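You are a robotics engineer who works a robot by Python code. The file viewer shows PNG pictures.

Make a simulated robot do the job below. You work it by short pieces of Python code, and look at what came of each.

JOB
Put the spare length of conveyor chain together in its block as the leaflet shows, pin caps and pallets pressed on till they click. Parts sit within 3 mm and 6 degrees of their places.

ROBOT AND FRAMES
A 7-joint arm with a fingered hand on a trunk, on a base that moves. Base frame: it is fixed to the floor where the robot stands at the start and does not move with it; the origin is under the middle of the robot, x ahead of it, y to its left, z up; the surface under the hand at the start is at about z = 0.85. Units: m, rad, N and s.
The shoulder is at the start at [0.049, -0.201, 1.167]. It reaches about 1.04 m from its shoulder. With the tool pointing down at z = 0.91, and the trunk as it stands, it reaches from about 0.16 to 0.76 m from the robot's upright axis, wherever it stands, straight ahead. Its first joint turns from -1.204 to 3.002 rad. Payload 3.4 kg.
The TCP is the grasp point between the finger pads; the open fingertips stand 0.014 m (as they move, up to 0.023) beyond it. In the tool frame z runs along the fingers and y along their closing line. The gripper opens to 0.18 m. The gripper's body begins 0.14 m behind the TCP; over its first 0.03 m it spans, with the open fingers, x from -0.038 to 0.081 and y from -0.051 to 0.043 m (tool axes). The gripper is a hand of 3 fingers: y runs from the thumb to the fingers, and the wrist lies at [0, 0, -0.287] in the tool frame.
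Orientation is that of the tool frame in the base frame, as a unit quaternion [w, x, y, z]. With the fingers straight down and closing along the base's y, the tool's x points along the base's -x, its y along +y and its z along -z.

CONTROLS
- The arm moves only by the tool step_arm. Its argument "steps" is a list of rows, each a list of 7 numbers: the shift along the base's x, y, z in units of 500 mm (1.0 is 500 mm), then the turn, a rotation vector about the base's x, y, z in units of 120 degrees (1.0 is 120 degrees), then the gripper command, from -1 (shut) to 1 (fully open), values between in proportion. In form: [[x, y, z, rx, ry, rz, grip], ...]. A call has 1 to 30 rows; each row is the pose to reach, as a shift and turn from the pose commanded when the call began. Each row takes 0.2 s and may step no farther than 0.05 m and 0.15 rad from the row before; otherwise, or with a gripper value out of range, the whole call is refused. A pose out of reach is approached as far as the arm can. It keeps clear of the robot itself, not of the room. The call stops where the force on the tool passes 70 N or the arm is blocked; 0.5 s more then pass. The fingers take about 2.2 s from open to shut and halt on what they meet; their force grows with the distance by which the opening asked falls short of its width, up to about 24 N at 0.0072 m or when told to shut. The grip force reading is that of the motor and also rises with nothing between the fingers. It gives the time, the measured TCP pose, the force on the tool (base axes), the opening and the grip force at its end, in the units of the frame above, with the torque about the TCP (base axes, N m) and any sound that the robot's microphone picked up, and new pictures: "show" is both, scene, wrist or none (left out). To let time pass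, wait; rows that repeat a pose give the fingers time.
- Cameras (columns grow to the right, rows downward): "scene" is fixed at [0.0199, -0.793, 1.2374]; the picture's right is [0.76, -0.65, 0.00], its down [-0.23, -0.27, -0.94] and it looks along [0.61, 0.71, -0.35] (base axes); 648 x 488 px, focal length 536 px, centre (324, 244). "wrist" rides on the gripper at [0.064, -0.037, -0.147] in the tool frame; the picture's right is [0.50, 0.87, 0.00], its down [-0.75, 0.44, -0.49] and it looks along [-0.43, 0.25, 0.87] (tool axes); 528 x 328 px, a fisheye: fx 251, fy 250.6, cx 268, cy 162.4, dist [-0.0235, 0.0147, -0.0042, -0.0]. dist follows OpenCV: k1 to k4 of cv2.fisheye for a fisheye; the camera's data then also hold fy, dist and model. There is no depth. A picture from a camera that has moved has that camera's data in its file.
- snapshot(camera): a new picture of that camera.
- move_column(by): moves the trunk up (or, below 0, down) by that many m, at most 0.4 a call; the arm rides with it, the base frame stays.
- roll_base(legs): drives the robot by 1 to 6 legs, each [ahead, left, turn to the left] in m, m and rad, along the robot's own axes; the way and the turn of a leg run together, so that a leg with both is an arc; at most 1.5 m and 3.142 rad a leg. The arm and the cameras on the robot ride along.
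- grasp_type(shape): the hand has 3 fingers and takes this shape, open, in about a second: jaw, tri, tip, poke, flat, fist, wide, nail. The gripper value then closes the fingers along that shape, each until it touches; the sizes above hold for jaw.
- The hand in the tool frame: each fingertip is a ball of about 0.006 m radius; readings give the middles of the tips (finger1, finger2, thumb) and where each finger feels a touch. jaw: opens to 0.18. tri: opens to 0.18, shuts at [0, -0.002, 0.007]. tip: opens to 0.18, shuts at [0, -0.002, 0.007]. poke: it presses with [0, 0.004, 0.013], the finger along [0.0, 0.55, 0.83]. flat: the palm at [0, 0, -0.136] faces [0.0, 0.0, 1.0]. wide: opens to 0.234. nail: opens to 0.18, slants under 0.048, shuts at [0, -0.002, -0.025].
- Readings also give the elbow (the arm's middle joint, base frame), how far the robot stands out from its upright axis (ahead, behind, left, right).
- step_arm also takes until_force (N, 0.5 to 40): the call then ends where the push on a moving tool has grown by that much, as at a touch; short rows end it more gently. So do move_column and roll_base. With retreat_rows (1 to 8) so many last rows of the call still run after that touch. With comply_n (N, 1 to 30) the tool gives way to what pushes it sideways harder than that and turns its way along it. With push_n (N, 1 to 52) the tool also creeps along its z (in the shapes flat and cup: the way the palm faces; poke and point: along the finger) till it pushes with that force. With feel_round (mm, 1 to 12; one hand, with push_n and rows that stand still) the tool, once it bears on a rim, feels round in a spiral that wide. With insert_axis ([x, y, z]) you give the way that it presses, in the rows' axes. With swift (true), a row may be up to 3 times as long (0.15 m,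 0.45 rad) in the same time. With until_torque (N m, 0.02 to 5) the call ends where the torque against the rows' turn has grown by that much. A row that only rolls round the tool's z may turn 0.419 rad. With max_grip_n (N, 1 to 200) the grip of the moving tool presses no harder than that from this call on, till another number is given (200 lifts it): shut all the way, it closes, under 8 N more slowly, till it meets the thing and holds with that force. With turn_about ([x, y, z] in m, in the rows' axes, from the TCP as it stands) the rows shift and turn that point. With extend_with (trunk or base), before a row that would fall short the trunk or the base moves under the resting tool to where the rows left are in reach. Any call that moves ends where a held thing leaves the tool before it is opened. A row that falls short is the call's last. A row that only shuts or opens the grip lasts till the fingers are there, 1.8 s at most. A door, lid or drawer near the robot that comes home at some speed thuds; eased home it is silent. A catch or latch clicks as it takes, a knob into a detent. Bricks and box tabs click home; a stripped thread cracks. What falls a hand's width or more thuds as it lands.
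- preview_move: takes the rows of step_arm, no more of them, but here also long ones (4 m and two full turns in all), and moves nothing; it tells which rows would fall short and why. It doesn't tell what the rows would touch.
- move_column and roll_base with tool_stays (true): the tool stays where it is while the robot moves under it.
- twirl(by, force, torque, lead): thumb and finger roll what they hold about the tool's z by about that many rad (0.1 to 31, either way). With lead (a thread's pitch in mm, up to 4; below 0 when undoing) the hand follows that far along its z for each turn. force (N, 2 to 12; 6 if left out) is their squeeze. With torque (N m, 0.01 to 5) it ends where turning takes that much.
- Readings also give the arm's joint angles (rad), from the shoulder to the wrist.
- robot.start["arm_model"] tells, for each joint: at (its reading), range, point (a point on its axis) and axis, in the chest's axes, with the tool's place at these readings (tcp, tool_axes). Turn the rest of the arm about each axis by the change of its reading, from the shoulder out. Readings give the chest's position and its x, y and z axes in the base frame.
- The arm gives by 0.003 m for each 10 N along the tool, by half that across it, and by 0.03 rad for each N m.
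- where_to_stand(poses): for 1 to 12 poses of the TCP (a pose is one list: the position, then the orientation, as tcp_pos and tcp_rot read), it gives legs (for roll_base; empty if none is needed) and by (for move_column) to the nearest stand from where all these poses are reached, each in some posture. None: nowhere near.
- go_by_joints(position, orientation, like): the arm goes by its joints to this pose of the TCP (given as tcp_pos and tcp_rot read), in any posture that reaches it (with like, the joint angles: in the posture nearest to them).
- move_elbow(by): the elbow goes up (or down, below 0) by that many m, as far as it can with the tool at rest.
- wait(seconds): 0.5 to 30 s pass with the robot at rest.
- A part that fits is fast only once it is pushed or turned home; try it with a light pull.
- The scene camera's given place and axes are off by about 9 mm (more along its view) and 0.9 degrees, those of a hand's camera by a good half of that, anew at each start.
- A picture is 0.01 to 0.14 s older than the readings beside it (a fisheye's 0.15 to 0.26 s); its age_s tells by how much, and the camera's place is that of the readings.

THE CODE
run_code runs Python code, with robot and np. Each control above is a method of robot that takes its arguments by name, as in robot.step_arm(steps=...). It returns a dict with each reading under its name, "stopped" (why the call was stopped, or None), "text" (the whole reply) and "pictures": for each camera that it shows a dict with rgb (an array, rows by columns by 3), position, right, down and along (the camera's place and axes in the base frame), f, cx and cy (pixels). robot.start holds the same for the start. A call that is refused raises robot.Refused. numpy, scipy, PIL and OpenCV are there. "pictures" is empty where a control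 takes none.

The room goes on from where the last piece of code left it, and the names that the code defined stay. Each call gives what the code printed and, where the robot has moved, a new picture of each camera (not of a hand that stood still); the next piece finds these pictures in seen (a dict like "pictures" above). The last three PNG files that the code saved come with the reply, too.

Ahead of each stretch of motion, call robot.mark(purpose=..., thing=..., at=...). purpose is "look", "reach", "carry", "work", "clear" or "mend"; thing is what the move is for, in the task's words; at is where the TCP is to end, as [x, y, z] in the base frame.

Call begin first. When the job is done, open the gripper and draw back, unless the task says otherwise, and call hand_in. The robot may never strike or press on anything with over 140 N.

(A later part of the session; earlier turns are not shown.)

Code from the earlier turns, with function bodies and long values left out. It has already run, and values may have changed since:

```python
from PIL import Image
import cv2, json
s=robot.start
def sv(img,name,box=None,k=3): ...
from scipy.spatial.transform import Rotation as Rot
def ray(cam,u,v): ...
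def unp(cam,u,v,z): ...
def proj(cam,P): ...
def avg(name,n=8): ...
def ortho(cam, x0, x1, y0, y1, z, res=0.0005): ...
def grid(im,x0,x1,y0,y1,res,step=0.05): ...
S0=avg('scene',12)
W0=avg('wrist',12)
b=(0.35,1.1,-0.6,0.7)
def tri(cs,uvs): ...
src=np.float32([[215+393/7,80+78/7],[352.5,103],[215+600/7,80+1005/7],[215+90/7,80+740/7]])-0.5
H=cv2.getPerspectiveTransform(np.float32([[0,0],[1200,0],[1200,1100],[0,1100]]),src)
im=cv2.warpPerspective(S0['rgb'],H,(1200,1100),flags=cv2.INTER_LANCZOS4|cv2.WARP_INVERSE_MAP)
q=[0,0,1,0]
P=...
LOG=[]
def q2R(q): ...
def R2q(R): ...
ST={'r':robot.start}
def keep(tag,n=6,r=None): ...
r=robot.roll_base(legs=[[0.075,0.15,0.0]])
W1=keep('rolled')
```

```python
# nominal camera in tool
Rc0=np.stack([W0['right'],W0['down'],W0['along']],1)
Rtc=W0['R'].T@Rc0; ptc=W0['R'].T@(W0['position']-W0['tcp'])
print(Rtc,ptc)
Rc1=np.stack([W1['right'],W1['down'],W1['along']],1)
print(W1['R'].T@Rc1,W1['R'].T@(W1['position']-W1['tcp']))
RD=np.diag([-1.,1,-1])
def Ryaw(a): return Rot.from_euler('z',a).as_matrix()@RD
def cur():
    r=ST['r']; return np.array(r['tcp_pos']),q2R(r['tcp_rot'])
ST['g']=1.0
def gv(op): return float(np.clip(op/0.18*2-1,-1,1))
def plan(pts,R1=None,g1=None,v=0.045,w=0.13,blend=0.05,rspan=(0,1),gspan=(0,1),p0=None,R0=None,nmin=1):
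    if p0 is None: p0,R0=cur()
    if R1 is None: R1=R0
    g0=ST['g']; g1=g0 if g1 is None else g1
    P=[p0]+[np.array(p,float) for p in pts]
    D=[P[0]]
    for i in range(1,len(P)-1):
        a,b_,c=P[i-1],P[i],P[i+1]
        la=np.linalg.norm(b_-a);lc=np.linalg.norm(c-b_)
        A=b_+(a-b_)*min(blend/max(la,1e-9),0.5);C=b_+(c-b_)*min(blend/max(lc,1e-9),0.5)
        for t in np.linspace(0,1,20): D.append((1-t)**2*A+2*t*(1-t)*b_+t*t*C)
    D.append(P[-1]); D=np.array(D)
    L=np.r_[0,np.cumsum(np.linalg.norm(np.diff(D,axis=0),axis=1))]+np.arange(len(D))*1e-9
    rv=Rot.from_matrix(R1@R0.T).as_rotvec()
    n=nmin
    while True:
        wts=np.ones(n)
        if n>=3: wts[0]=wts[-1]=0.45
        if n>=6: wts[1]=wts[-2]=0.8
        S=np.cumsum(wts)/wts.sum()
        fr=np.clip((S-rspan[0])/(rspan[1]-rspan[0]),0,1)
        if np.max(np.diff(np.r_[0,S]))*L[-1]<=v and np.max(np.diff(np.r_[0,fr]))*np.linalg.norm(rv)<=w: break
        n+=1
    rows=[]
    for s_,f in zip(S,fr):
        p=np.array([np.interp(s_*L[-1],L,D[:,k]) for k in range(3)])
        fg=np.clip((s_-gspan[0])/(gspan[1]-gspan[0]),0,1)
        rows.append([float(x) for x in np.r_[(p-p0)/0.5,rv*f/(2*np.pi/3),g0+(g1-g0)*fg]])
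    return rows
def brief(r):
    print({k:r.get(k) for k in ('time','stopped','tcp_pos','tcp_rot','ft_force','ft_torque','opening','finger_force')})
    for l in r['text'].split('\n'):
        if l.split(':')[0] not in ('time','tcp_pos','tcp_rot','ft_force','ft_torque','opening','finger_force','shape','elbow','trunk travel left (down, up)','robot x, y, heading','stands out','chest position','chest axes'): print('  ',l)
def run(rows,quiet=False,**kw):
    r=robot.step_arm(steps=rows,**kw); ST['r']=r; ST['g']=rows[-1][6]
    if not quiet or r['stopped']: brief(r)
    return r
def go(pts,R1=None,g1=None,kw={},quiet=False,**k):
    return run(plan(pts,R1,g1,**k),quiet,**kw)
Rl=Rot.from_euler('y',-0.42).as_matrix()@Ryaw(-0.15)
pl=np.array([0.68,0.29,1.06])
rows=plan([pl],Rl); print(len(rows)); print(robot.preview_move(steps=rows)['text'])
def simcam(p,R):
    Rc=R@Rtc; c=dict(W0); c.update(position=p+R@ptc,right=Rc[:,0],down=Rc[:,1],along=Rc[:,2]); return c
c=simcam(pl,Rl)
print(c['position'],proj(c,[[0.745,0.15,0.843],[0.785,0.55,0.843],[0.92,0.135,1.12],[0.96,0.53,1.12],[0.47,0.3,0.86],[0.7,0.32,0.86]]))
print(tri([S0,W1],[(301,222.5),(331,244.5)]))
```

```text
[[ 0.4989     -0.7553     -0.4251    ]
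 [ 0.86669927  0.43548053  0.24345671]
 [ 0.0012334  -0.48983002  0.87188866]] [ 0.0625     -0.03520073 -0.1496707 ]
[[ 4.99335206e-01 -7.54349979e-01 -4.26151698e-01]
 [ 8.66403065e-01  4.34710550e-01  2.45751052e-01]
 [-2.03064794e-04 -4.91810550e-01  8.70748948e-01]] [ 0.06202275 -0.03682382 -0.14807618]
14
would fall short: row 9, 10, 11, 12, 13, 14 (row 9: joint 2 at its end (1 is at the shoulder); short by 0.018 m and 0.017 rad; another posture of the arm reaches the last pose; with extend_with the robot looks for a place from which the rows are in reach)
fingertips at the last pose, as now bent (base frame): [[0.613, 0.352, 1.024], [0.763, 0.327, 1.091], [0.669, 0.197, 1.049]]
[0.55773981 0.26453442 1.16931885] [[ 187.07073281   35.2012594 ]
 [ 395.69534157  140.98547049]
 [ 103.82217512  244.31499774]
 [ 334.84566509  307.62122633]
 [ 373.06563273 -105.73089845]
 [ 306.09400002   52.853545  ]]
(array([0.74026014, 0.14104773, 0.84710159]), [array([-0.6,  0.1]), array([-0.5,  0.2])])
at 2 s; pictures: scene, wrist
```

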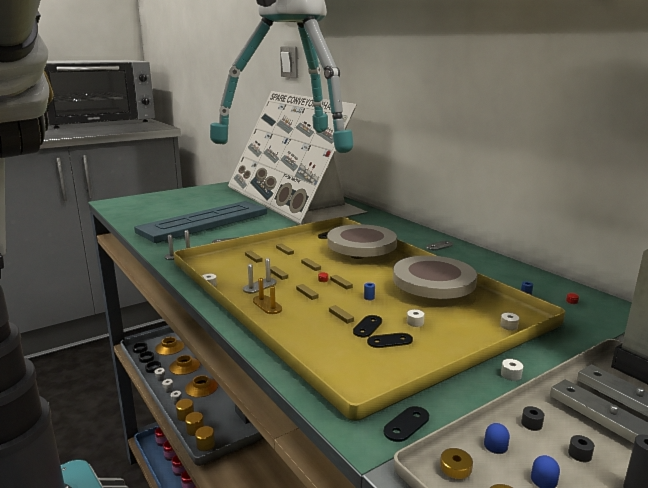

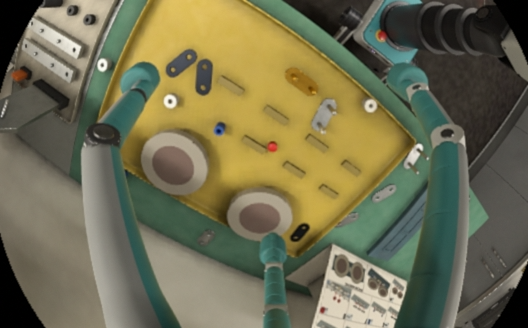

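```python
for i in range(3):
    c=robot.snapshot(camera='wrist'); c=c['pictures']['wrist'] if 'pictures' in c else c
    print(c['position'],c['along'],c['age_s'])
print(seen['wrist']['position'],W1['position'],W0['position'])
print(robot.snapshot(camera='wrist').keys())
AM=s['arm_model']; q0=np.array(AM['at']); RNG=np.array(AM['range']); PT=np.array(AM['point']); AX=np.array(AM['axis']); AX/=np.linalg.norm(AX,axis=1)[:,None]
T0=np.array(AM['tcp']); TA=np.array(AM['tool_axes']).T
def fk(q,chest=None,full=False):
    r=ST['r']
    cp,cR=chest if chest is not None else (np.array(r['chest position']),np.array(r['chest axes']).T)
    R=np.eye(3);t=np.zeros(3);pts=[];axs=[]
    for i in range(7):
        pts.append(cp+cR@(R@PT[i]+t));axs.append(cR@R@AX[i])
        Ri=Rot.from_rotvec(AX[i]*(q[i]-q0[i])).as_matrix()
        t=R@(PT[i]-Ri@PT[i])+t;R=R@Ri
    p=cp+cR@(R@T0+t);Rr=cR@R@TA
    return (p,Rr,np.array(pts),np.array(axs)) if full else (p,Rr)
print(fk(np.array(ST['r']['joint angles']),full=True)[:3])
def ik(p,R,qs,chest=None,it=100):
    q=np.array(qs,float)
    for _ in range(it):
        pp,RR,pts,axs=fk(q,chest,True)
        U,_s,V=np.linalg.svd(RR);RR=U@V
        e=np.r_[p-pp,0.3*Rot.from_matrix(R@RR.T).as_rotvec()]
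        if np.linalg.norm(e)<2e-4: break
        J=np.r_[np.cross(axs,pp-pts).T,0.3*axs.T]
        dq=J.T@np.linalg.solve(J@J.T+1e-4*np.eye(6),e)
        dq*=min(1,0.3/np.abs(dq).max())
        q=np.clip(q+dq,RNG[:,0],RNG[:,1])
    return q,np.linalg.norm(e),pts[3]
rng=np.random.default_rng(0)
def sols(p,R,chest=None,n=40):
    out=[]
    for k in range(n):
        qs=np.array(ST['r']['joint angles'])+rng.normal(0,0.7,7)
        q,e,el=ik(np.array(p),R,np.clip(qs,RNG[:,0],RNG[:,1]),chest)
        if e<1e-3: out.append((min((q-RNG[:,0]).min(),(RNG[:,1]-q).min()),q,el))
    out.sort(key=lambda a:-a[0]); return out
np.set_printoptions(precision=4,suppress=True,linewidth=160)
for p in [(0.5,0.3,0.87),(0.68,0.32,0.87),(0.68,0.32,0.97),(0.43,0.13,0.86),(0.4,-0.485,0.85),(0.73,0.04,0.85)]:
    o=sols(p,RD); print(p,len(o))
    for m,q,el in o[:2]+o[len(o)//2:len(o)//2+1]: print('   %.2f'%m,q.round(2),el.round(2))
    print(robot.preview_move(steps=plan([p],RD))['text'].split('\n')[0])
```

```text
[ 0.3984 -0.2432  1.2762] [ 0.4249  0.2449 -0.8716] 0.241
[ 0.3984 -0.2432  1.2762] [ 0.4249  0.2449 -0.8716] 0.241
[ 0.3984 -0.2432  1.2762] [ 0.4249  0.2449 -0.8716] 0.241
[ 0.3984 -0.2432  1.2762] [ 0.3984 -0.2432  1.2762] [ 0.3239 -0.3916  1.2776]
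dict_keys(['stopped', 'text', 'taken', 'pictures'])
(array([ 0.45798581, -0.19939757,  1.13050202]), array([[-0.99999225,  0.00382291, -0.00126344],
       [ 0.00379926,  1.00004507, -0.00494298],
       [ 0.00125541, -0.00501637, -0.99994462]]), array([[ 0.12363606,  0.02476103,  1.16668422],
       [ 0.12349542, -0.05014105,  1.16670775],
       [ 0.11959101, -0.14499774,  1.23231602],
       [ 0.1417055 , -0.363103  ,  1.39208111],
       [ 0.25665135, -0.34637632,  1.41363938],
       [ 0.45835655, -0.19789269,  1.41772194],
       [ 0.45825011, -0.19822561,  1.36275352]]))
(0.5, 0.3, 0.87) 1
   0.00 [ 1.32  0.05 -1.19  1.61 -1.93  1.92  3.  ] [ 0.49 -0.04  1.05]
   0.00 [ 1.32  0.05 -1.19  1.61 -1.93  1.92  3.  ] [ 0.49 -0.04  1.05]
would fall short: row 10, 11, 12, 13, 14, 15 (row 10: joint 1, 2 at its end (1 is at the shoulder); short by 0.027 m and 0.0 rad; another posture of the arm reaches the last pose; with extend_with the robot looks for a place from which the rows are in reach)
(0.68, 0.32, 0.87) 5
   0.32 [ 1.56 -0.08 -1.37  0.9  -1.79  1.67  2.52] [0.5  0.01 1.13]
   0.32 [ 1.54 -0.08 -1.33  0.9  -1.83  1.68  2.52] [0.5  0.01 1.13]
   0.19 [ 1.41 -0.12 -1.06  0.92 -2.11  1.82  2.47] [0.49 0.02 1.09]
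would fall short: row 10, 11, 12, 13, 14, 15, 16 (row 10: joint 1, 2 at its end (1 is at the shoulder); short by 0.043 m and 0.0 rad; another posture of the arm reaches the last pose; with extend_with the robot looks for a place from which the rows are in reach)
(0.68, 0.32, 0.97) 8
   0.23 [ 1.7  -0.1  -1.32  0.86 -1.7   1.78  2.51] [0.5  0.02 1.19]
   0.21 [ 1.68 -0.1  -1.27  0.86 -1.76  1.8   2.51] [0.5  0.02 1.18]
   0.13 [ 1.61 -0.13 -1.12  0.87 -1.92  1.88  2.49] [0.5  0.03 1.16]
would fall short: row 9, 10, 11, 12, 13, 14, 15 (row 9: joint 1, 2 at its end (1 is at the shoulder); short by 0.032 m and 0.0 rad; another posture of the arm reaches the last pose; with extend_with the robot looks for a place from which the rows are in reach)
(0.43, 0.13, 0.86) 0
would fall short: row 11, 12 (row 11: joint 2, 7 at its end (1 is at the shoulder); short by 0.032 m and 0.0 rad; another posture of the arm reaches the last pose; with extend_with the robot looks for a place from which the rows are in reach)
(0.4, -0.485, 0.85) 40
   0.67 [ 0.86  1.9  -1.13  1.6  -1.33  1.24  1.29] [ 0.07 -0.42  1.25]
   0.65 [ 0.75  1.92 -1.07  1.6  -1.29  1.19  1.27] [ 0.07 -0.42  1.26]
   0.29 [-0.06  2.28 -0.92  1.69 -0.54  0.7   0.86] [ 0.18 -0.36  1.39]
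every row is in reach
(0.73, 0.04, 0.85) 4
   0.22 [ 1.36  0.46 -1.08  1.2  -1.96  1.78  2.2 ] [ 0.47 -0.2   1.07]
   0.20 [ 1.34  0.45 -1.04  1.2  -2.    1.81  2.19] [ 0.47 -0.19  1.07]
   0.20 [ 1.34  0.45 -1.03  1.2  -2.    1.81  2.19] [ 0.47 -0.19  1.07]
would fall short: row 10, 11, 12 (row 10: joint 1, 2 at its end (1 is at the shoulder); short by 0.007 m and 0.0 rad; another posture of the arm reaches the last pose; with extend_with the robot looks for a place from which the rows are in reach)
at 2 s; pictures: scene, wrist
```

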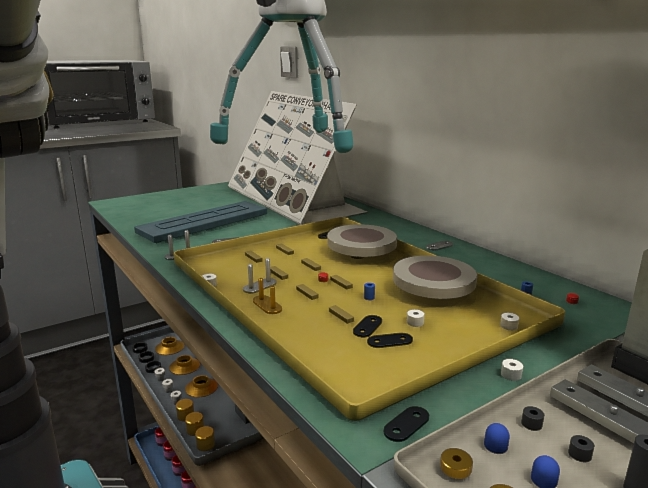

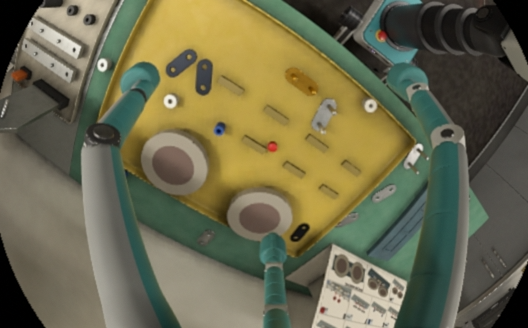

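```python
def rotb(a,t):
    K=np.array([[0,-a[2],a[1]],[a[2],0,-a[0]],[-a[1],a[0],0]])
    return np.eye(3)+np.sin(t)[:,None,None]*K+(1-np.cos(t))[:,None,None]*(K@K)
U_,_s,V_=np.linalg.svd(TA); TA=U_@V_
def fkb(Q):
    n=len(Q);R=np.tile(np.eye(3),(n,1,1));t=np.zeros((n,3));pts=[];axs=[]
    for i in range(7):
        pts.append(R@PT[i]+t);axs.append(R@AX[i])
        Ri=rotb(AX[i],Q[:,i]-q0[i]); t=np.einsum('nij,nj->ni',R,PT[i]-Ri@PT[i])+t;R=R@Ri
    return R@T0+t,R@TA,np.stack(pts,1),np.stack(axs,1)
def ikb(P,Rs,Q,it=60,rg=RNG,ns=0.3):
    Q=Q.copy();mid=rg.mean(1);hw=(rg[:,1]-rg[:,0])/2
    for k in range(it):
        p,R,pts,axs=fkb(Q)
        e=np.c_[P-p,0.3*Rot.from_matrix(Rs@R.transpose(0,2,1)).as_rotvec()]
        J=np.concatenate([np.cross(axs,p[:,None]-pts),0.3*axs],2).transpose(0,2,1)
        Ji=J.transpose(0,2,1)@np.linalg.inv(J@J.transpose(0,2,1)+1e-4*np.eye(6))
        g=np.exp(-(Q-rg[:,0])/0.25)-np.exp(-(rg[:,1]-Q)/0.25)
        g=g*ns*(k<it-8)
        dq=np.einsum('nij,nj->ni',Ji,e-np.einsum('nij,nj->ni',J,g))+g
        dq*=np.minimum(1,0.3/np.maximum(np.abs(dq).max(1),1e-9))[:,None]
        Q=np.clip(Q+dq,rg[:,0],rg[:,1])
    return Q,np.linalg.norm(e,axis=1),pts[:,3]
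CH_R=np.array(s['chest axes']).T; CH_P=np.array(s['chest position'])-np.array([-0.0046,-0.0029,0])
RN=RNG.copy(); RN[1,1]=1.5; RN[6]=[-9,9]
PO=[(0.49,0.29,0.87),(0.69,0.31,0.87),(0.69,0.31,0.97),(0.43,0.13,0.85),(0.47,-0.085,0.85),(0.4,-0.02,0.85),(0.4,-0.485,0.845),(0.51,-0.35,0.85),(0.57,-0.51,0.85),(0.68,-0.44,0.85),(0.73,0.04,0.85),(0.70,-0.29,0.88),(0.81,-0.39,0.85),(0.845,-0.452,0.85),(0.88,-0.145,0.845)]
def ev(x,y,h,dz=0,show=False):
    Rh=Rot.from_euler('z',h).as_matrix();cR=Rh@CH_R;cp=np.array([x,y,dz])+Rh@CH_P
    P=(np.array(PO)-cp)@cR;Rs=np.tile(cR.T@RD,(len(P),1,1))
    Q,e,el=ikb(P,Rs,np.tile([1.9,0.7,-2.0,1.4,-1.2,1.3,2.0],(len(P),1)),rg=RN)
    m=np.minimum(Q-RN[:,0],RN[:,1]-Q).min(1); m[e>2e-3]=-e[e>2e-3]
    if show:
        for p,q,mm,l in zip(PO,Q,m,el): print(p,q.round(2),round(mm,2),(cp+cR@l).round(2))
    return m
for x,y,h in [(0.073,0.151,0),(0.09,0.25,0),(0.09,0.35,0),(0.04,0.1,0.5),(0.04,0.0,0.8),(0.04,0.1,0.8),(0.07,-0.1,1.48),(0.07,0,1.48),(0.06,-0.2,1.48)]:
    print((x,y,h),ev(x,y,h).round(2))
ev(0.073,0.151,0,show=True)
```

```text
(0.073, 0.151, 0) [ 0.51  0.35  0.33  0.37  0.31  0.14 -0.23 -0.03  0.11  0.41  0.6   0.48 -0.04 -0.2  -0.02]
(0.09, 0.25, 0) [ 0.59  0.6   0.52  0.21  0.02  0.05 -0.26 -0.08  0.2   0.35  0.6   0.4  -0.13 -0.32 -0.04]
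(0.09, 0.35, 0) [ 0.43  0.6   0.52  0.18 -0.07 -0.09 -0.13 -0.05 -0.17 -0.14  0.58  0.47 -0.32 -0.51 -0.11]
(0.04, 0.1, 0.5) [ 0.63  0.57  0.47  0.23 -0.11 -0.03 -0.67 -0.45 -0.61 -0.24  0.4  -0.12  0.16 -0.15  0.48]
(0.04, 0.0, 0.8) [ 0.61  0.56  0.45  0.25 -0.16 -0.04 -0.96 -0.53 -0.82 -0.71  0.15 -0.36 -0.32 -0.16  0.1 ]
(0.04, 0.1, 0.8) [ 0.51  0.54  0.43  0.06 -0.3  -0.17 -0.36 -0.65 -0.28 -0.88 -0.04 -0.57 -0.47 -0.12 -0.  ]
(0.07, -0.1, 1.48) [ 0.04 -0.01  0.01 -0.11 -0.32 -0.21 -0.29  0.05 -0.09  0.09 -0.47 -0.66  0.14 -0.06 -0.92]
(0.07, 0, 1.48) [-0.09 -0.16 -0.13 -0.18 -0.41 -0.29 -0.4  -0.01 -0.37 -0.15 -0.61  0.21 -0.1  -0.26 -0.  ]
(0.06, -0.2, 1.48) [ 0.28  0.27  0.3  -0.01 -0.26 -0.11 -0.01 -0.53  0.16  0.14 -0.28 -0.74 -0.05  0.19 -0.76]
(0.49, 0.29, 0.87) [ 1.85  0.11 -1.8   1.67 -1.41  1.35  3.09] 0.51 [ 0.51 -0.06  1.23]
(0.69, 0.31, 0.87) [ 1.75 -0.05 -1.78  0.9  -1.37  1.45  2.51] 0.35 [0.51 0.   1.19]
(0.69, 0.31, 0.97) [ 1.93 -0.07 -1.83  0.87 -1.2   1.54  2.47] 0.33 [0.5  0.01 1.26]
(0.43, 0.13, 0.85) [ 1.85  0.53 -1.85  2.14 -1.54  1.33  3.16] 0.37 [ 0.47 -0.21  1.22]
(0.47, -0.085, 0.85) [ 1.85  1.19 -1.87  2.16 -1.59  1.42  2.53] 0.31 [ 0.3  -0.39  1.19]
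(0.4, -0.02, 0.85) [ 1.86  1.05 -1.89  2.37 -1.61  1.4   2.88] 0.14 [ 0.34 -0.37  1.2 ]
(0.4, -0.485, 0.845) [ 2.09  1.5  -1.94  1.74 -1.71  1.62  1.38] -0.23 [ 0.18 -0.43  1.18]
(0.51, -0.35, 0.85) [ 1.77  1.5  -1.75  1.69 -1.58  1.49  1.71] -0.03 [ 0.19 -0.43  1.17]
(0.57, -0.51, 0.85) [ 1.76  1.39 -1.79  1.04 -1.49  1.47  1.22] 0.11 [ 0.23 -0.42  1.17]
(0.68, -0.44, 0.85) [ 1.72  1.09 -1.79  0.82 -1.44  1.46  1.29] 0.41 [ 0.33 -0.37  1.17]
(0.73, 0.04, 0.85) [ 1.75  0.51 -1.82  1.2  -1.42  1.41  2.25] 0.6 [ 0.48 -0.21  1.19]
(0.7, -0.29, 0.88) [ 1.82  1.02 -1.83  1.14 -1.44  1.49  1.67] 0.48 [ 0.35 -0.36  1.19]
(0.81, -0.39, 0.85) [ 1.78  0.64 -2.57  0.33 -0.53  1.36  1.1 ] -0.04 [ 0.46 -0.23  1.13]
(0.845, -0.452, 0.85) [ 1.81  0.65 -2.57  0.33 -0.26  1.32  0.96] -0.2 [ 0.46 -0.24  1.14]
(0.88, -0.145, 0.845) [ 1.6   0.2  -2.56  0.03 -0.54  1.53  1.33] -0.02 [ 0.5  -0.14  1.16]
at 2 s; pictures: none, as the robot has not moved
```

```python
def chest():
    r=ST['r']; return np.array(r['chest position']),np.array(r['chest axes']).T
def post(p,R,seed=[1.9,0.5,-1.85,1.4,-1.4,1.3,2.0]):
    cp,cR=chest(); U,_,V=np.linalg.svd(cR);cR=U@V
    Q,e,el=ikb(((np.array(p)-cp)@cR)[None],(cR.T@R)[None],np.array([seed],float))
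    return Q[0],e[0],cp+cR@el[0]
Rl=Rot.from_euler('y',-0.42).as_matrix()@Ryaw(-0.1)
pl=np.array([0.68,0.28,1.06])
ql,e,el=post(pl,Rl);print(ql,e,el)
qa=np.array(ST['r']['joint angles'])
for t in np.linspace(0,1,11):
    p,R,pts,_=fk(qa+(ql-qa)*t,full=True); print(round(t,1),p.round(3),R[:,2].round(2),pts[3].round(2),pts[5].round(2))
```

```text
[ 2.268   0.0854 -1.9277  1.3823 -1.319   1.2756  2.8954] 3.0265159858791734e-16 [ 0.448  -0.0538  1.3758]
0.0 [ 0.458 -0.199  1.131] [-0. -0. -1.] [ 0.14 -0.36  1.39] [ 0.46 -0.2   1.42]
0.1 [ 0.473 -0.232  1.11 ] [ 0.1   0.19 -0.98] [ 0.11 -0.41  1.32] [ 0.44 -0.29  1.39]
0.2 [ 0.501 -0.233  1.077] [ 0.17  0.37 -0.91] [ 0.12 -0.43  1.24] [ 0.45 -0.34  1.34]
0.3 [ 0.541 -0.198  1.047] [ 0.19  0.52 -0.83] [ 0.16 -0.43  1.17] [ 0.49 -0.35  1.29]
0.4 [ 0.585 -0.131  1.029] [ 0.16  0.63 -0.76] [ 0.22 -0.42  1.12] [ 0.54 -0.31  1.25]
0.5 [ 0.622 -0.042  1.027] [ 0.1   0.68 -0.73] [ 0.3  -0.39  1.1 ] [ 0.59 -0.24  1.24]
0.6 [0.643 0.057 1.034] [ 0.03  0.66 -0.75] [ 0.37 -0.34  1.12] [ 0.63 -0.13  1.25]
0.7 [0.648 0.149 1.043] [ 0.01  0.57 -0.82] [ 0.43 -0.28  1.17] [ 0.65 -0.01  1.28]
0.8 [0.647 0.222 1.046] [ 0.06  0.42 -0.91] [ 0.47 -0.21  1.23] [0.63 0.1  1.31]
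0.9 [0.655 0.266 1.046] [ 0.2   0.22 -0.96] [ 0.47 -0.13  1.31] [0.6  0.2  1.32]
1.0 [0.68 0.28 1.06] [ 0.41 -0.   -0.91] [ 0.45 -0.05  1.38] [0.56 0.28 1.32]
at 2 s; pictures: none, as the robot has not moved
```

```python
robot.mark(purpose='look',thing='leaflet and block',at=[float(x) for x in pl])
r=robot.grasp_type(shape='nail'); ST['r']=r; brief(r)
r=robot.go_by_joints(position=[float(x) for x in pl],orientation=[float(x) for x in R2q(Rl)],like=[float(x) for x in ql]); ST['r']=r; print(r['text'])
W2=keep('leaflet',12)
sv(W2['rgb'],'a.png',None,3)
print(W2['R'].T@(W2['position']-W2['tcp']))
```

```text
{'time': 3.0, 'stopped': None, 'tcp_pos': [0.4605, -0.2069, 1.1281], 'tcp_rot': [-0.001, 0.001, 1.0, 0.001], 'ft_force': [0.0, 0.4, 0.1], 'ft_torque': [-0.01, 0.0, 0.0], 'opening': 0.18, 'finger_force': 0.0}
   fingertips: [[0.0833, 0.0484, 0.0073], [-0.0834, 0.0481, 0.0069], [-0.0002, -0.0954, 0.0068]]
   joint angles: [0.154, 2.175, 0.187, 1.89, -0.925, 1.593, 1.939]
time: 9.0
tcp_pos: [0.6819, 0.2809, 1.0605]
tcp_rot: [0.208, 0.047, 0.977, 0.013]
ft_force: [-0.4, 0.4, 0.4]
ft_torque: [0.03, 0.02, 0.01]
opening: 0.18
finger_force: 0.0
shape: nail
fingertips: [[0.0833, 0.0484, 0.0073], [-0.0834, 0.0481, 0.0069], [-0.0002, -0.0954, 0.0068]]
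joint angles: [2.253, 0.086, -1.901, 1.388, -1.344, 1.295, 2.908]
elbow: [0.449, -0.0567, 1.3731]
trunk travel left (down, up): [-0.275, 0.267]
robot x, y, heading: [0.0743, 0.1507, -0.002]
stands out: [0.698, 0.28, 0.267, 0.282]
chest position: [0.1076, 0.1477, 1.1705]
chest axes: [[0.9951, -0.0023, -0.0984], [0.0024, 1.0, 0.0016], [0.0984, -0.0018, 0.9951]]
[ 0.0643 -0.0362 -0.1476]
at 9 s; pictures: scene, wrist, a.png
```

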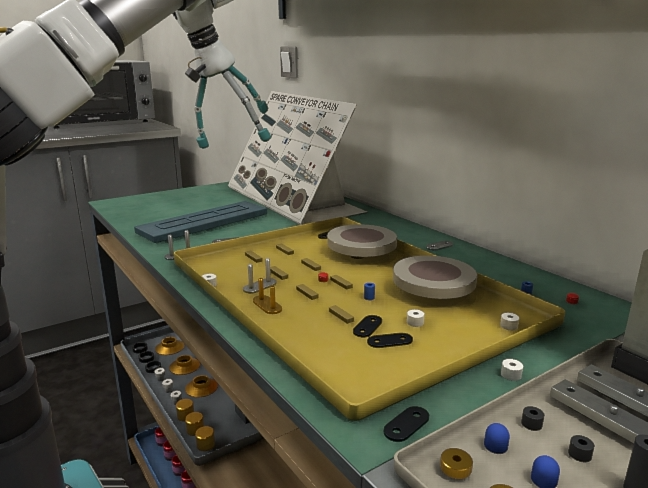

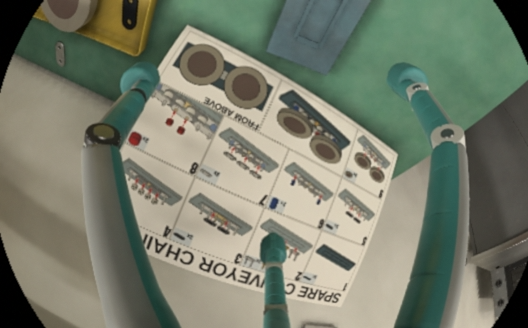

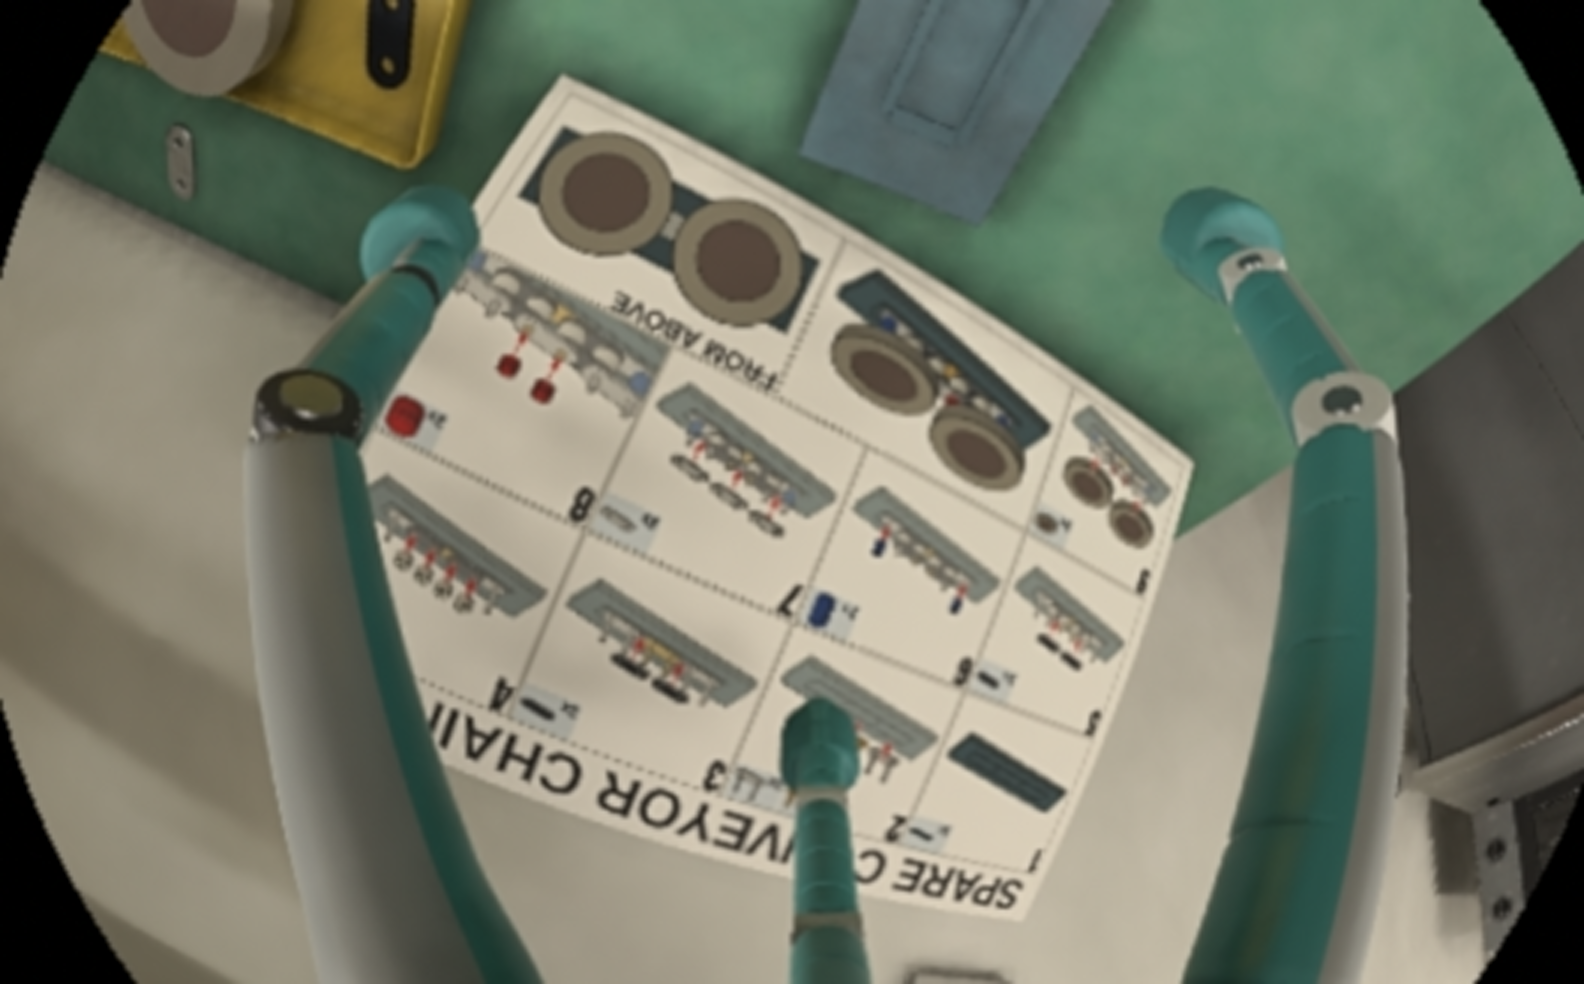

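```python
A=unp(W2,563/3,73/3,0.845);B=unp(W2,1195/3,463/3,0.845);print(A,B)
C,_=tri([S0,W2],[(215+393/7,80+78/7),(1022/3,921/3)]);print(C,_)
up=C-B; 
def leaf(cam,u0,u1,v0,v1,n):
    us=np.linspace(u0,u1,int(n*(u1-u0)*np.linalg.norm(A-B)));vs=np.linspace(v1,v0,int(n*(v1-v0)*np.linalg.norm(up)))
    U,V=np.meshgrid(us,vs)
    uv=proj(cam,B+U[...,None]*(A-B)+V[...,None]*up).astype(np.float32)
    return cv2.remap(cam['rgb'],uv[...,0],uv[...,1],cv2.INTER_LANCZOS4)
Image.fromarray(leaf(W2,-0.03,1.03,-0.03,1.03,3600)).save('a.png')
Image.fromarray(leaf(W2,0.2,1.03,0.0,0.62,5000)).save('b.png')
```

```text
[0.7347 0.1374 0.845 ] [0.7916 0.5652 0.845 ]
[0.9625 0.5597 1.1062] [array([ 0.1, -1.2]), array([ 0.3, -1.7])]
at 9 s; pictures: a.png, b.png
```

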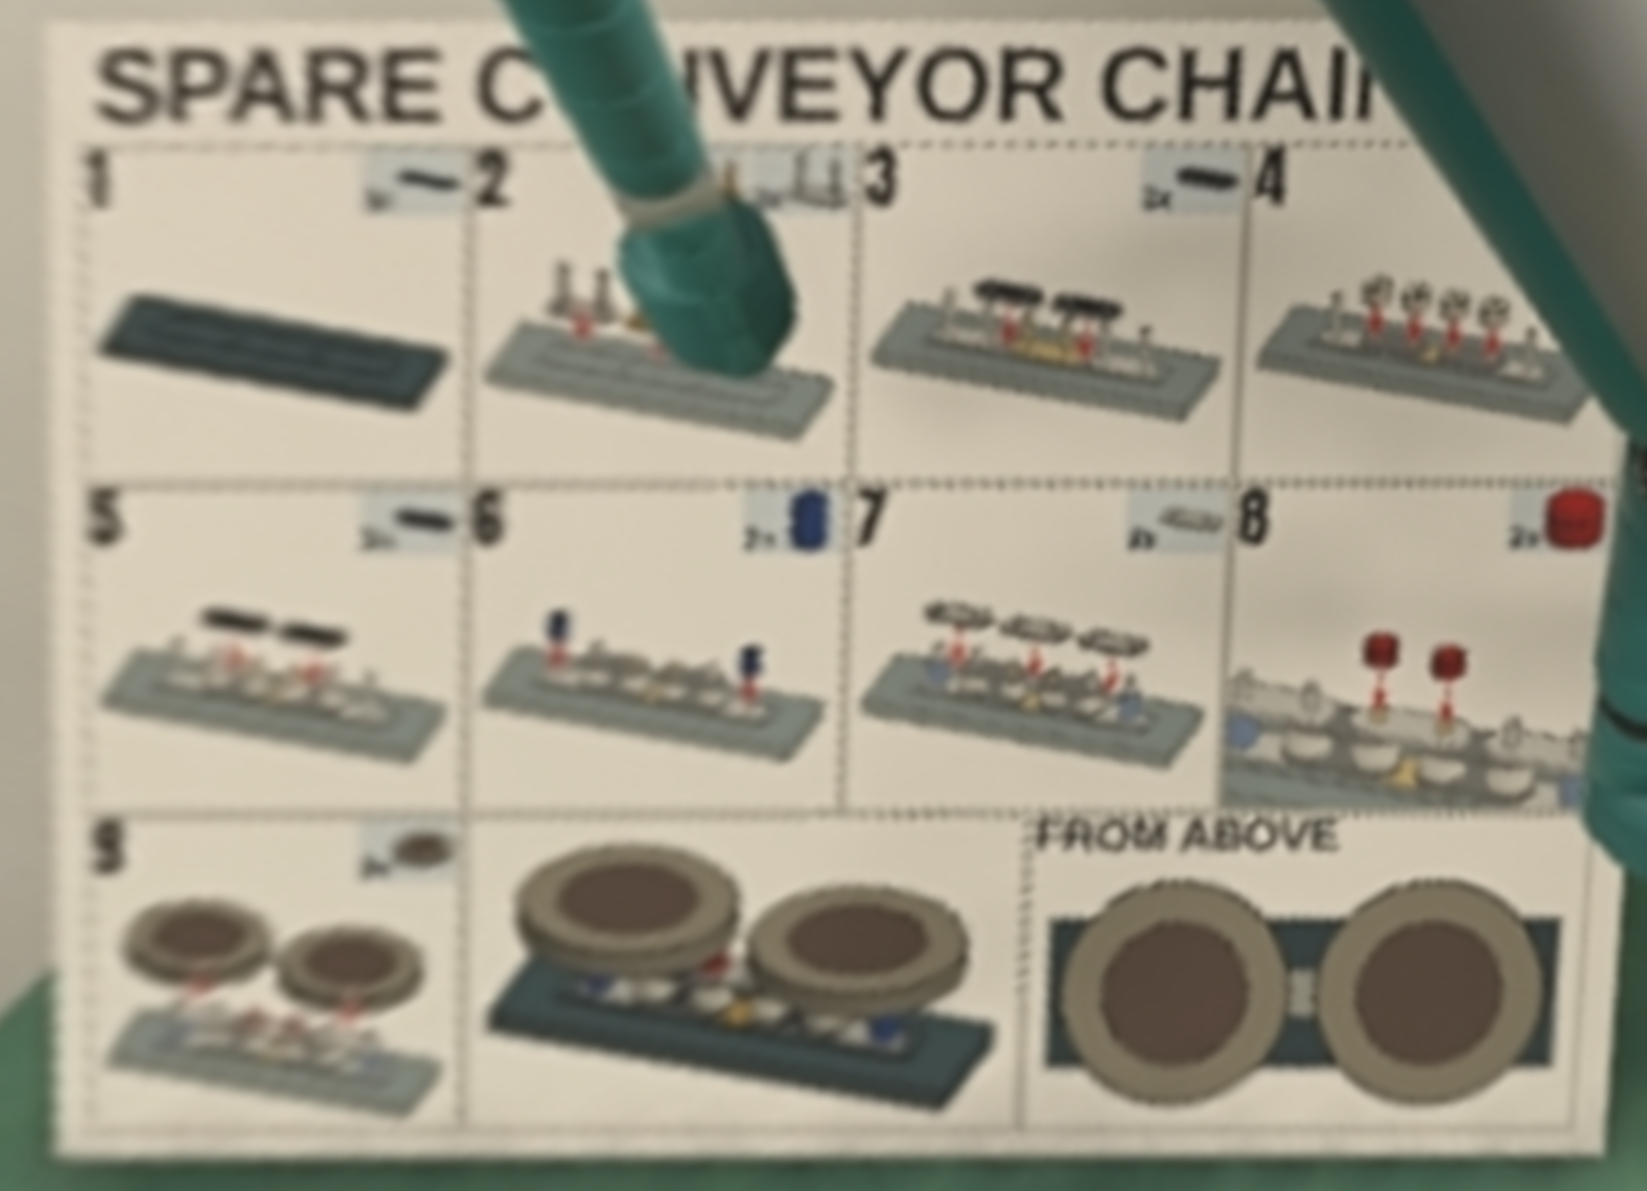

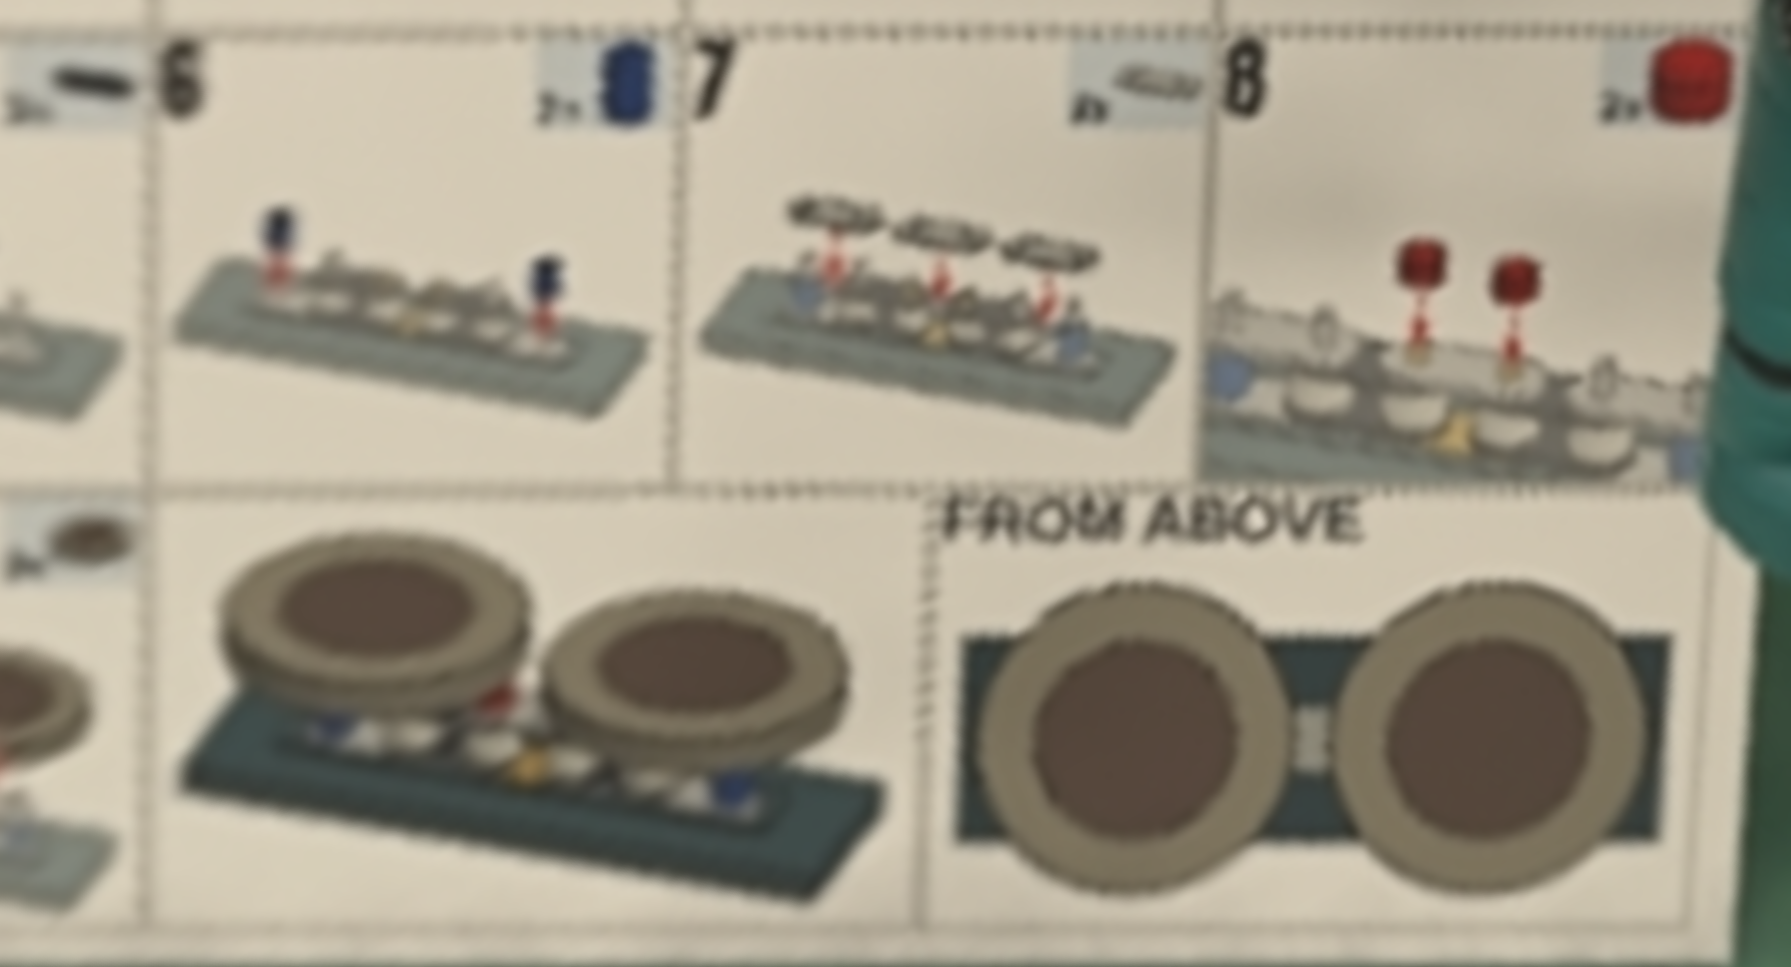

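```python
def crop(cam,box,k,name=None,step=10):
    x0,y0,x1,y1=box
    M=np.float32([[1/k,0,x0],[0,1/k,y0]])
    im=cv2.warpAffine(cam['rgb'],M,(int((x1-x0)*k),int((y1-y0)*k)),flags=cv2.INTER_LANCZOS4|cv2.WARP_INVERSE_MAP)
    for x in range(int(np.ceil(x0/step)*step),int(x1),step):
        c=int(round((x-x0)*k));cv2.line(im,(c,0),(c,8),(255,0,255),1);cv2.putText(im,str(x),(c-12,20),0,0.4,(255,0,255),1)
    for y in range(int(np.ceil(y0/step)*step),int(y1),step):
        c=int(round((y-y0)*k));cv2.line(im,(0,c),(8,c),(255,0,255),1);cv2.putText(im,str(y),(10,c+4),0,0.4,(255,0,255),1)
    if name: Image.fromarray(im).save(name)
    return im
crop(W1,(280,60,440,250),6,'a.png')
crop(S0,(150,220,300,320),9,'b.png')
```

```text
at 9 s; pictures: a.png, b.png
```

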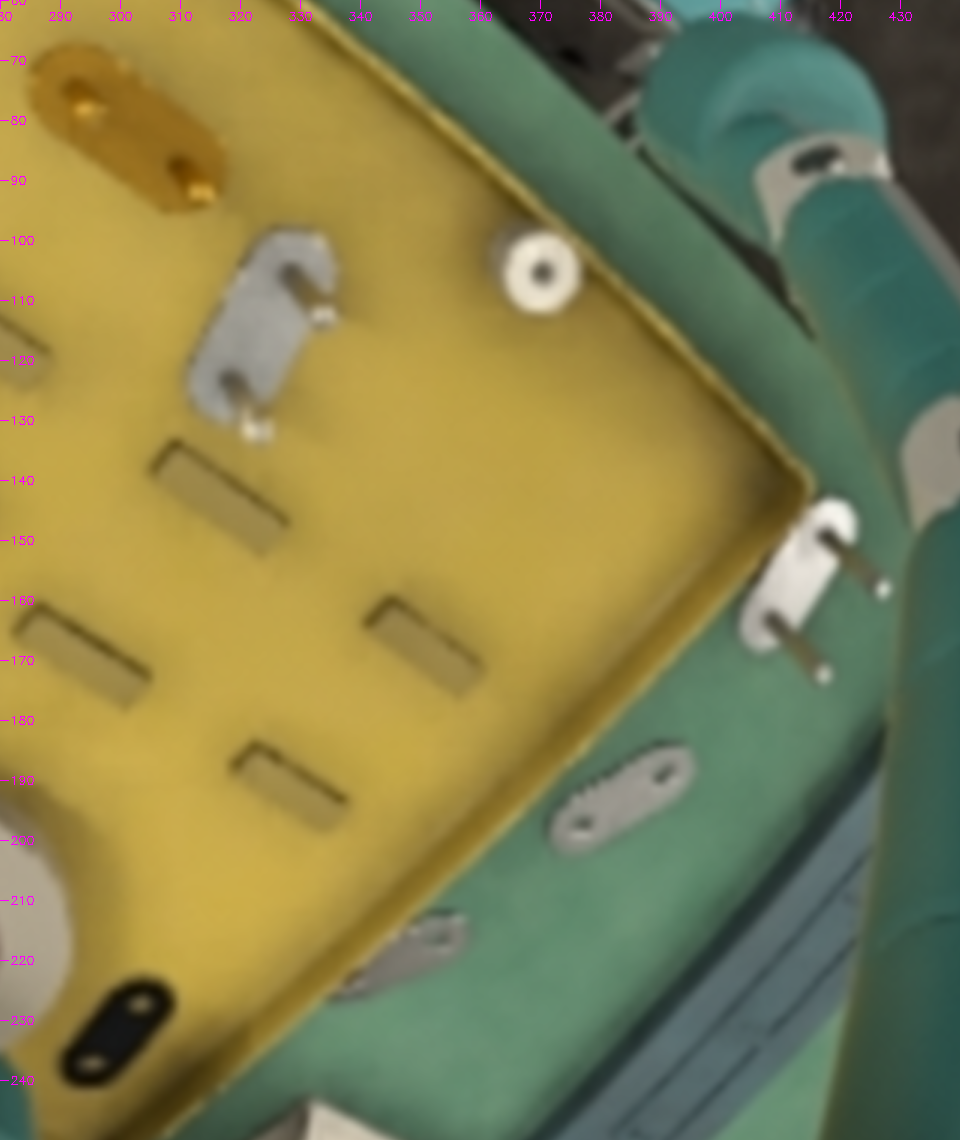

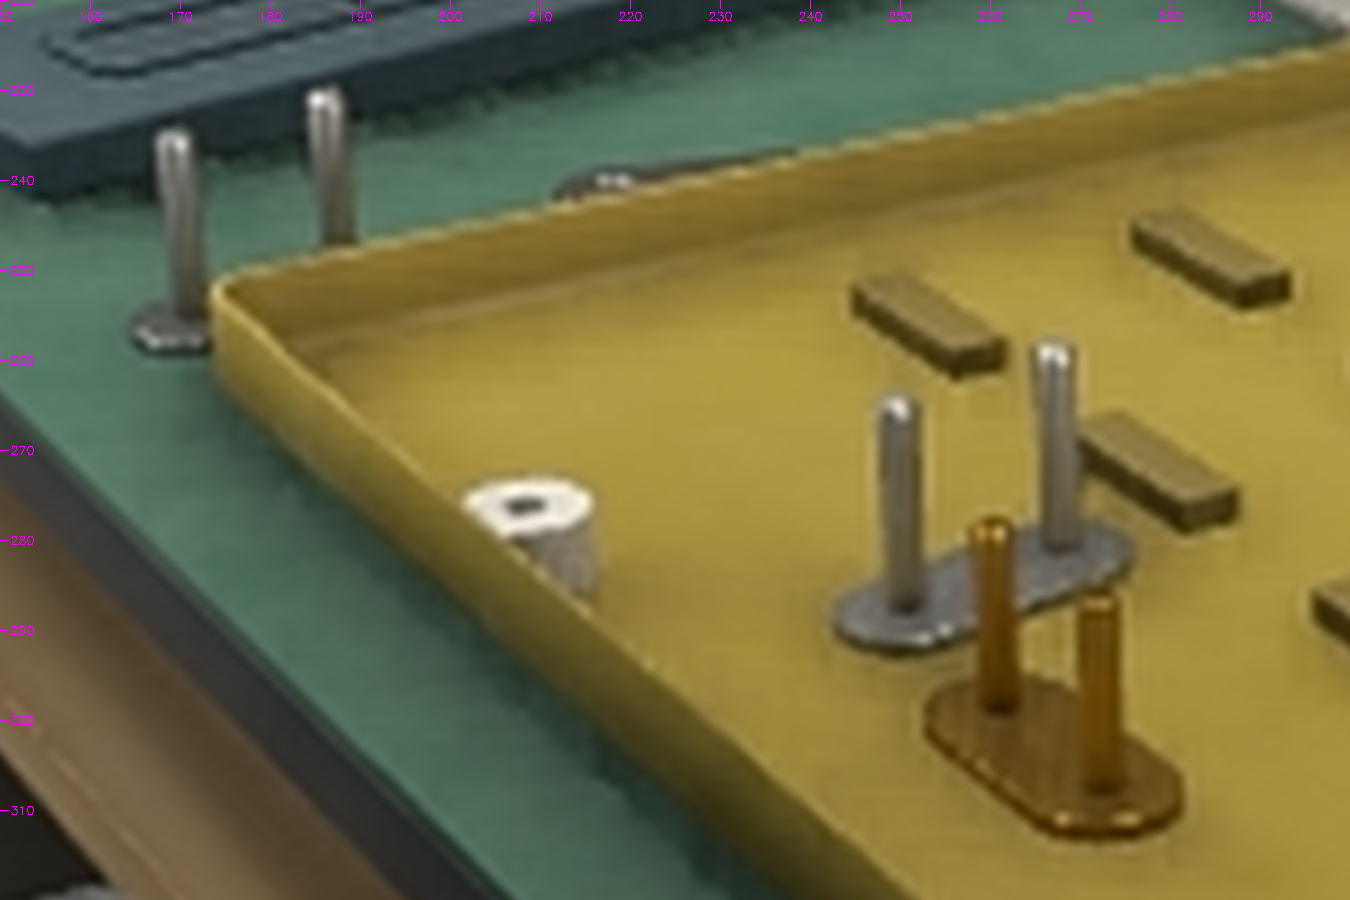

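```python
for n,a,b_ in [('A top1',(169.2,235.5),(427,158)),('A top2',(186.1,230.8),(417.2,172.3)),('A foot1',(170.8,255),(417.7,149.3)),
  ('B top1',(249.7,265.2),(333.8,112.3)),('B top2',(267,259.2),(322.8,131.7)),('B foot1',(250.7,287),(328.5,105.7)),('B foot2',(268,280),(318.5,123.5)),
  ('G top1',(260.1,278.8),(313.5,91.8)),('G top2',(272.1,287),(294.3,77.7)),('G foot1',(261,298),(310,88)),('G foot2',(272.5,307),(292.8,75.3)),
  ('roller',(208.3,276.1),(370.2,105.3)),('traycorner',(174.5,252),(415,141))]:
    print(n,*tri([S0,W1],[a,b_]))
for uv in [(410,150),(380,180),(340,214)]: print(unp(W1,*uv,0.868))
for uv in [(391,189),(377,197),(354,216),(303.2,227),(295.3,237)]: print(unp(W1,*uv,0.845))
```

```text
A top1 [0.4176 0.1385 0.8917] [array([-1.1, -0.4]), array([-1.1,  0.2])]
A top2 [0.4544 0.1422 0.892 ] [array([-1.3, -0.4]), array([-1.2,  0.2])]
A foot1 [0.4177 0.1399 0.8507] [array([-0.8, -0.3]), array([-0.7,  0.1])]
B top1 [ 0.4519 -0.0906  0.8935] [array([-1.3, -0.1]), array([-1.2,  0.5])]
B top2 [ 0.4899 -0.0862  0.8927] [array([-1.,  0.]), array([-1. ,  0.4])]
B foot1 [ 0.4522 -0.09    0.8535] [array([-1.2, -0. ]), array([-1. ,  0.4])]
B foot2 [ 0.4899 -0.0865  0.854 ] [array([-1.1,  0. ]), array([-1. ,  0.4])]
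G top1 [ 0.4416 -0.1365  0.8877] [array([-1.2,  0. ]), array([-1.1,  0.5])]
G top2 [ 0.4379 -0.1748  0.8882] [array([-1.1,  0.1]), array([-1. ,  0.5])]
G foot1 [ 0.4425 -0.1358  0.8534] [array([-1.,  0.]), array([-0.8,  0.4])]
G foot2 [ 0.4389 -0.1728  0.8529] [array([-1. ,  0.1]), array([-0.8,  0.4])]
roller [ 0.4073 -0.0291  0.8661] [array([-1.1, -0.2]), array([-1. ,  0.3])]
traycorner [0.4077 0.1001 0.8717] [array([-1.3, -0.4]), array([-1.1,  0.2])]
[0.4274 0.1096 0.868 ]
[0.5171 0.0973 0.868 ]
[0.6322 0.0761 0.868 ]
[0.5282 0.1611 0.845 ]
[0.5628 0.1441 0.845 ]
[0.6343 0.1308 0.845 ]
[0.7208 0.0394 0.845 ]
[0.7591 0.0422 0.845 ]
at 9 s; pictures: none, as the robot has not moved
```

```python
def draw(cam,box,k,pts,name=None,col=(255,0,0),im=None,rad=3):
    if im is None: im=crop(cam,box,k)
    for uv in np.atleast_2d(proj(cam,np.array(pts))):
        cv2.circle(im,(int(round((uv[0]-box[0])*k)),int(round((uv[1]-box[1])*k))),rad,col,-1)
    if name: Image.fromarray(im).save(name)
    return im
tp=W0['tcp']+W0['tips']@W0['R'].T
ring=[t+0.006*(np.cos(a)*S0['right']+np.sin(a)*S0['down']) for t in tp for a in np.linspace(0,6.28,20)]
draw(S0,(200,0,420,200),6,ring,'a.png',rad=1)
ring=[t+0.006*(np.cos(a)*W0['right']+np.sin(a)*W0['down']) for t in tp for a in np.linspace(0,6.28,20)]
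draw(W0,(100,40,460,300),4,ring,'b.png',rad=1);
```

```text
at 9 s; pictures: a.png, b.png
```

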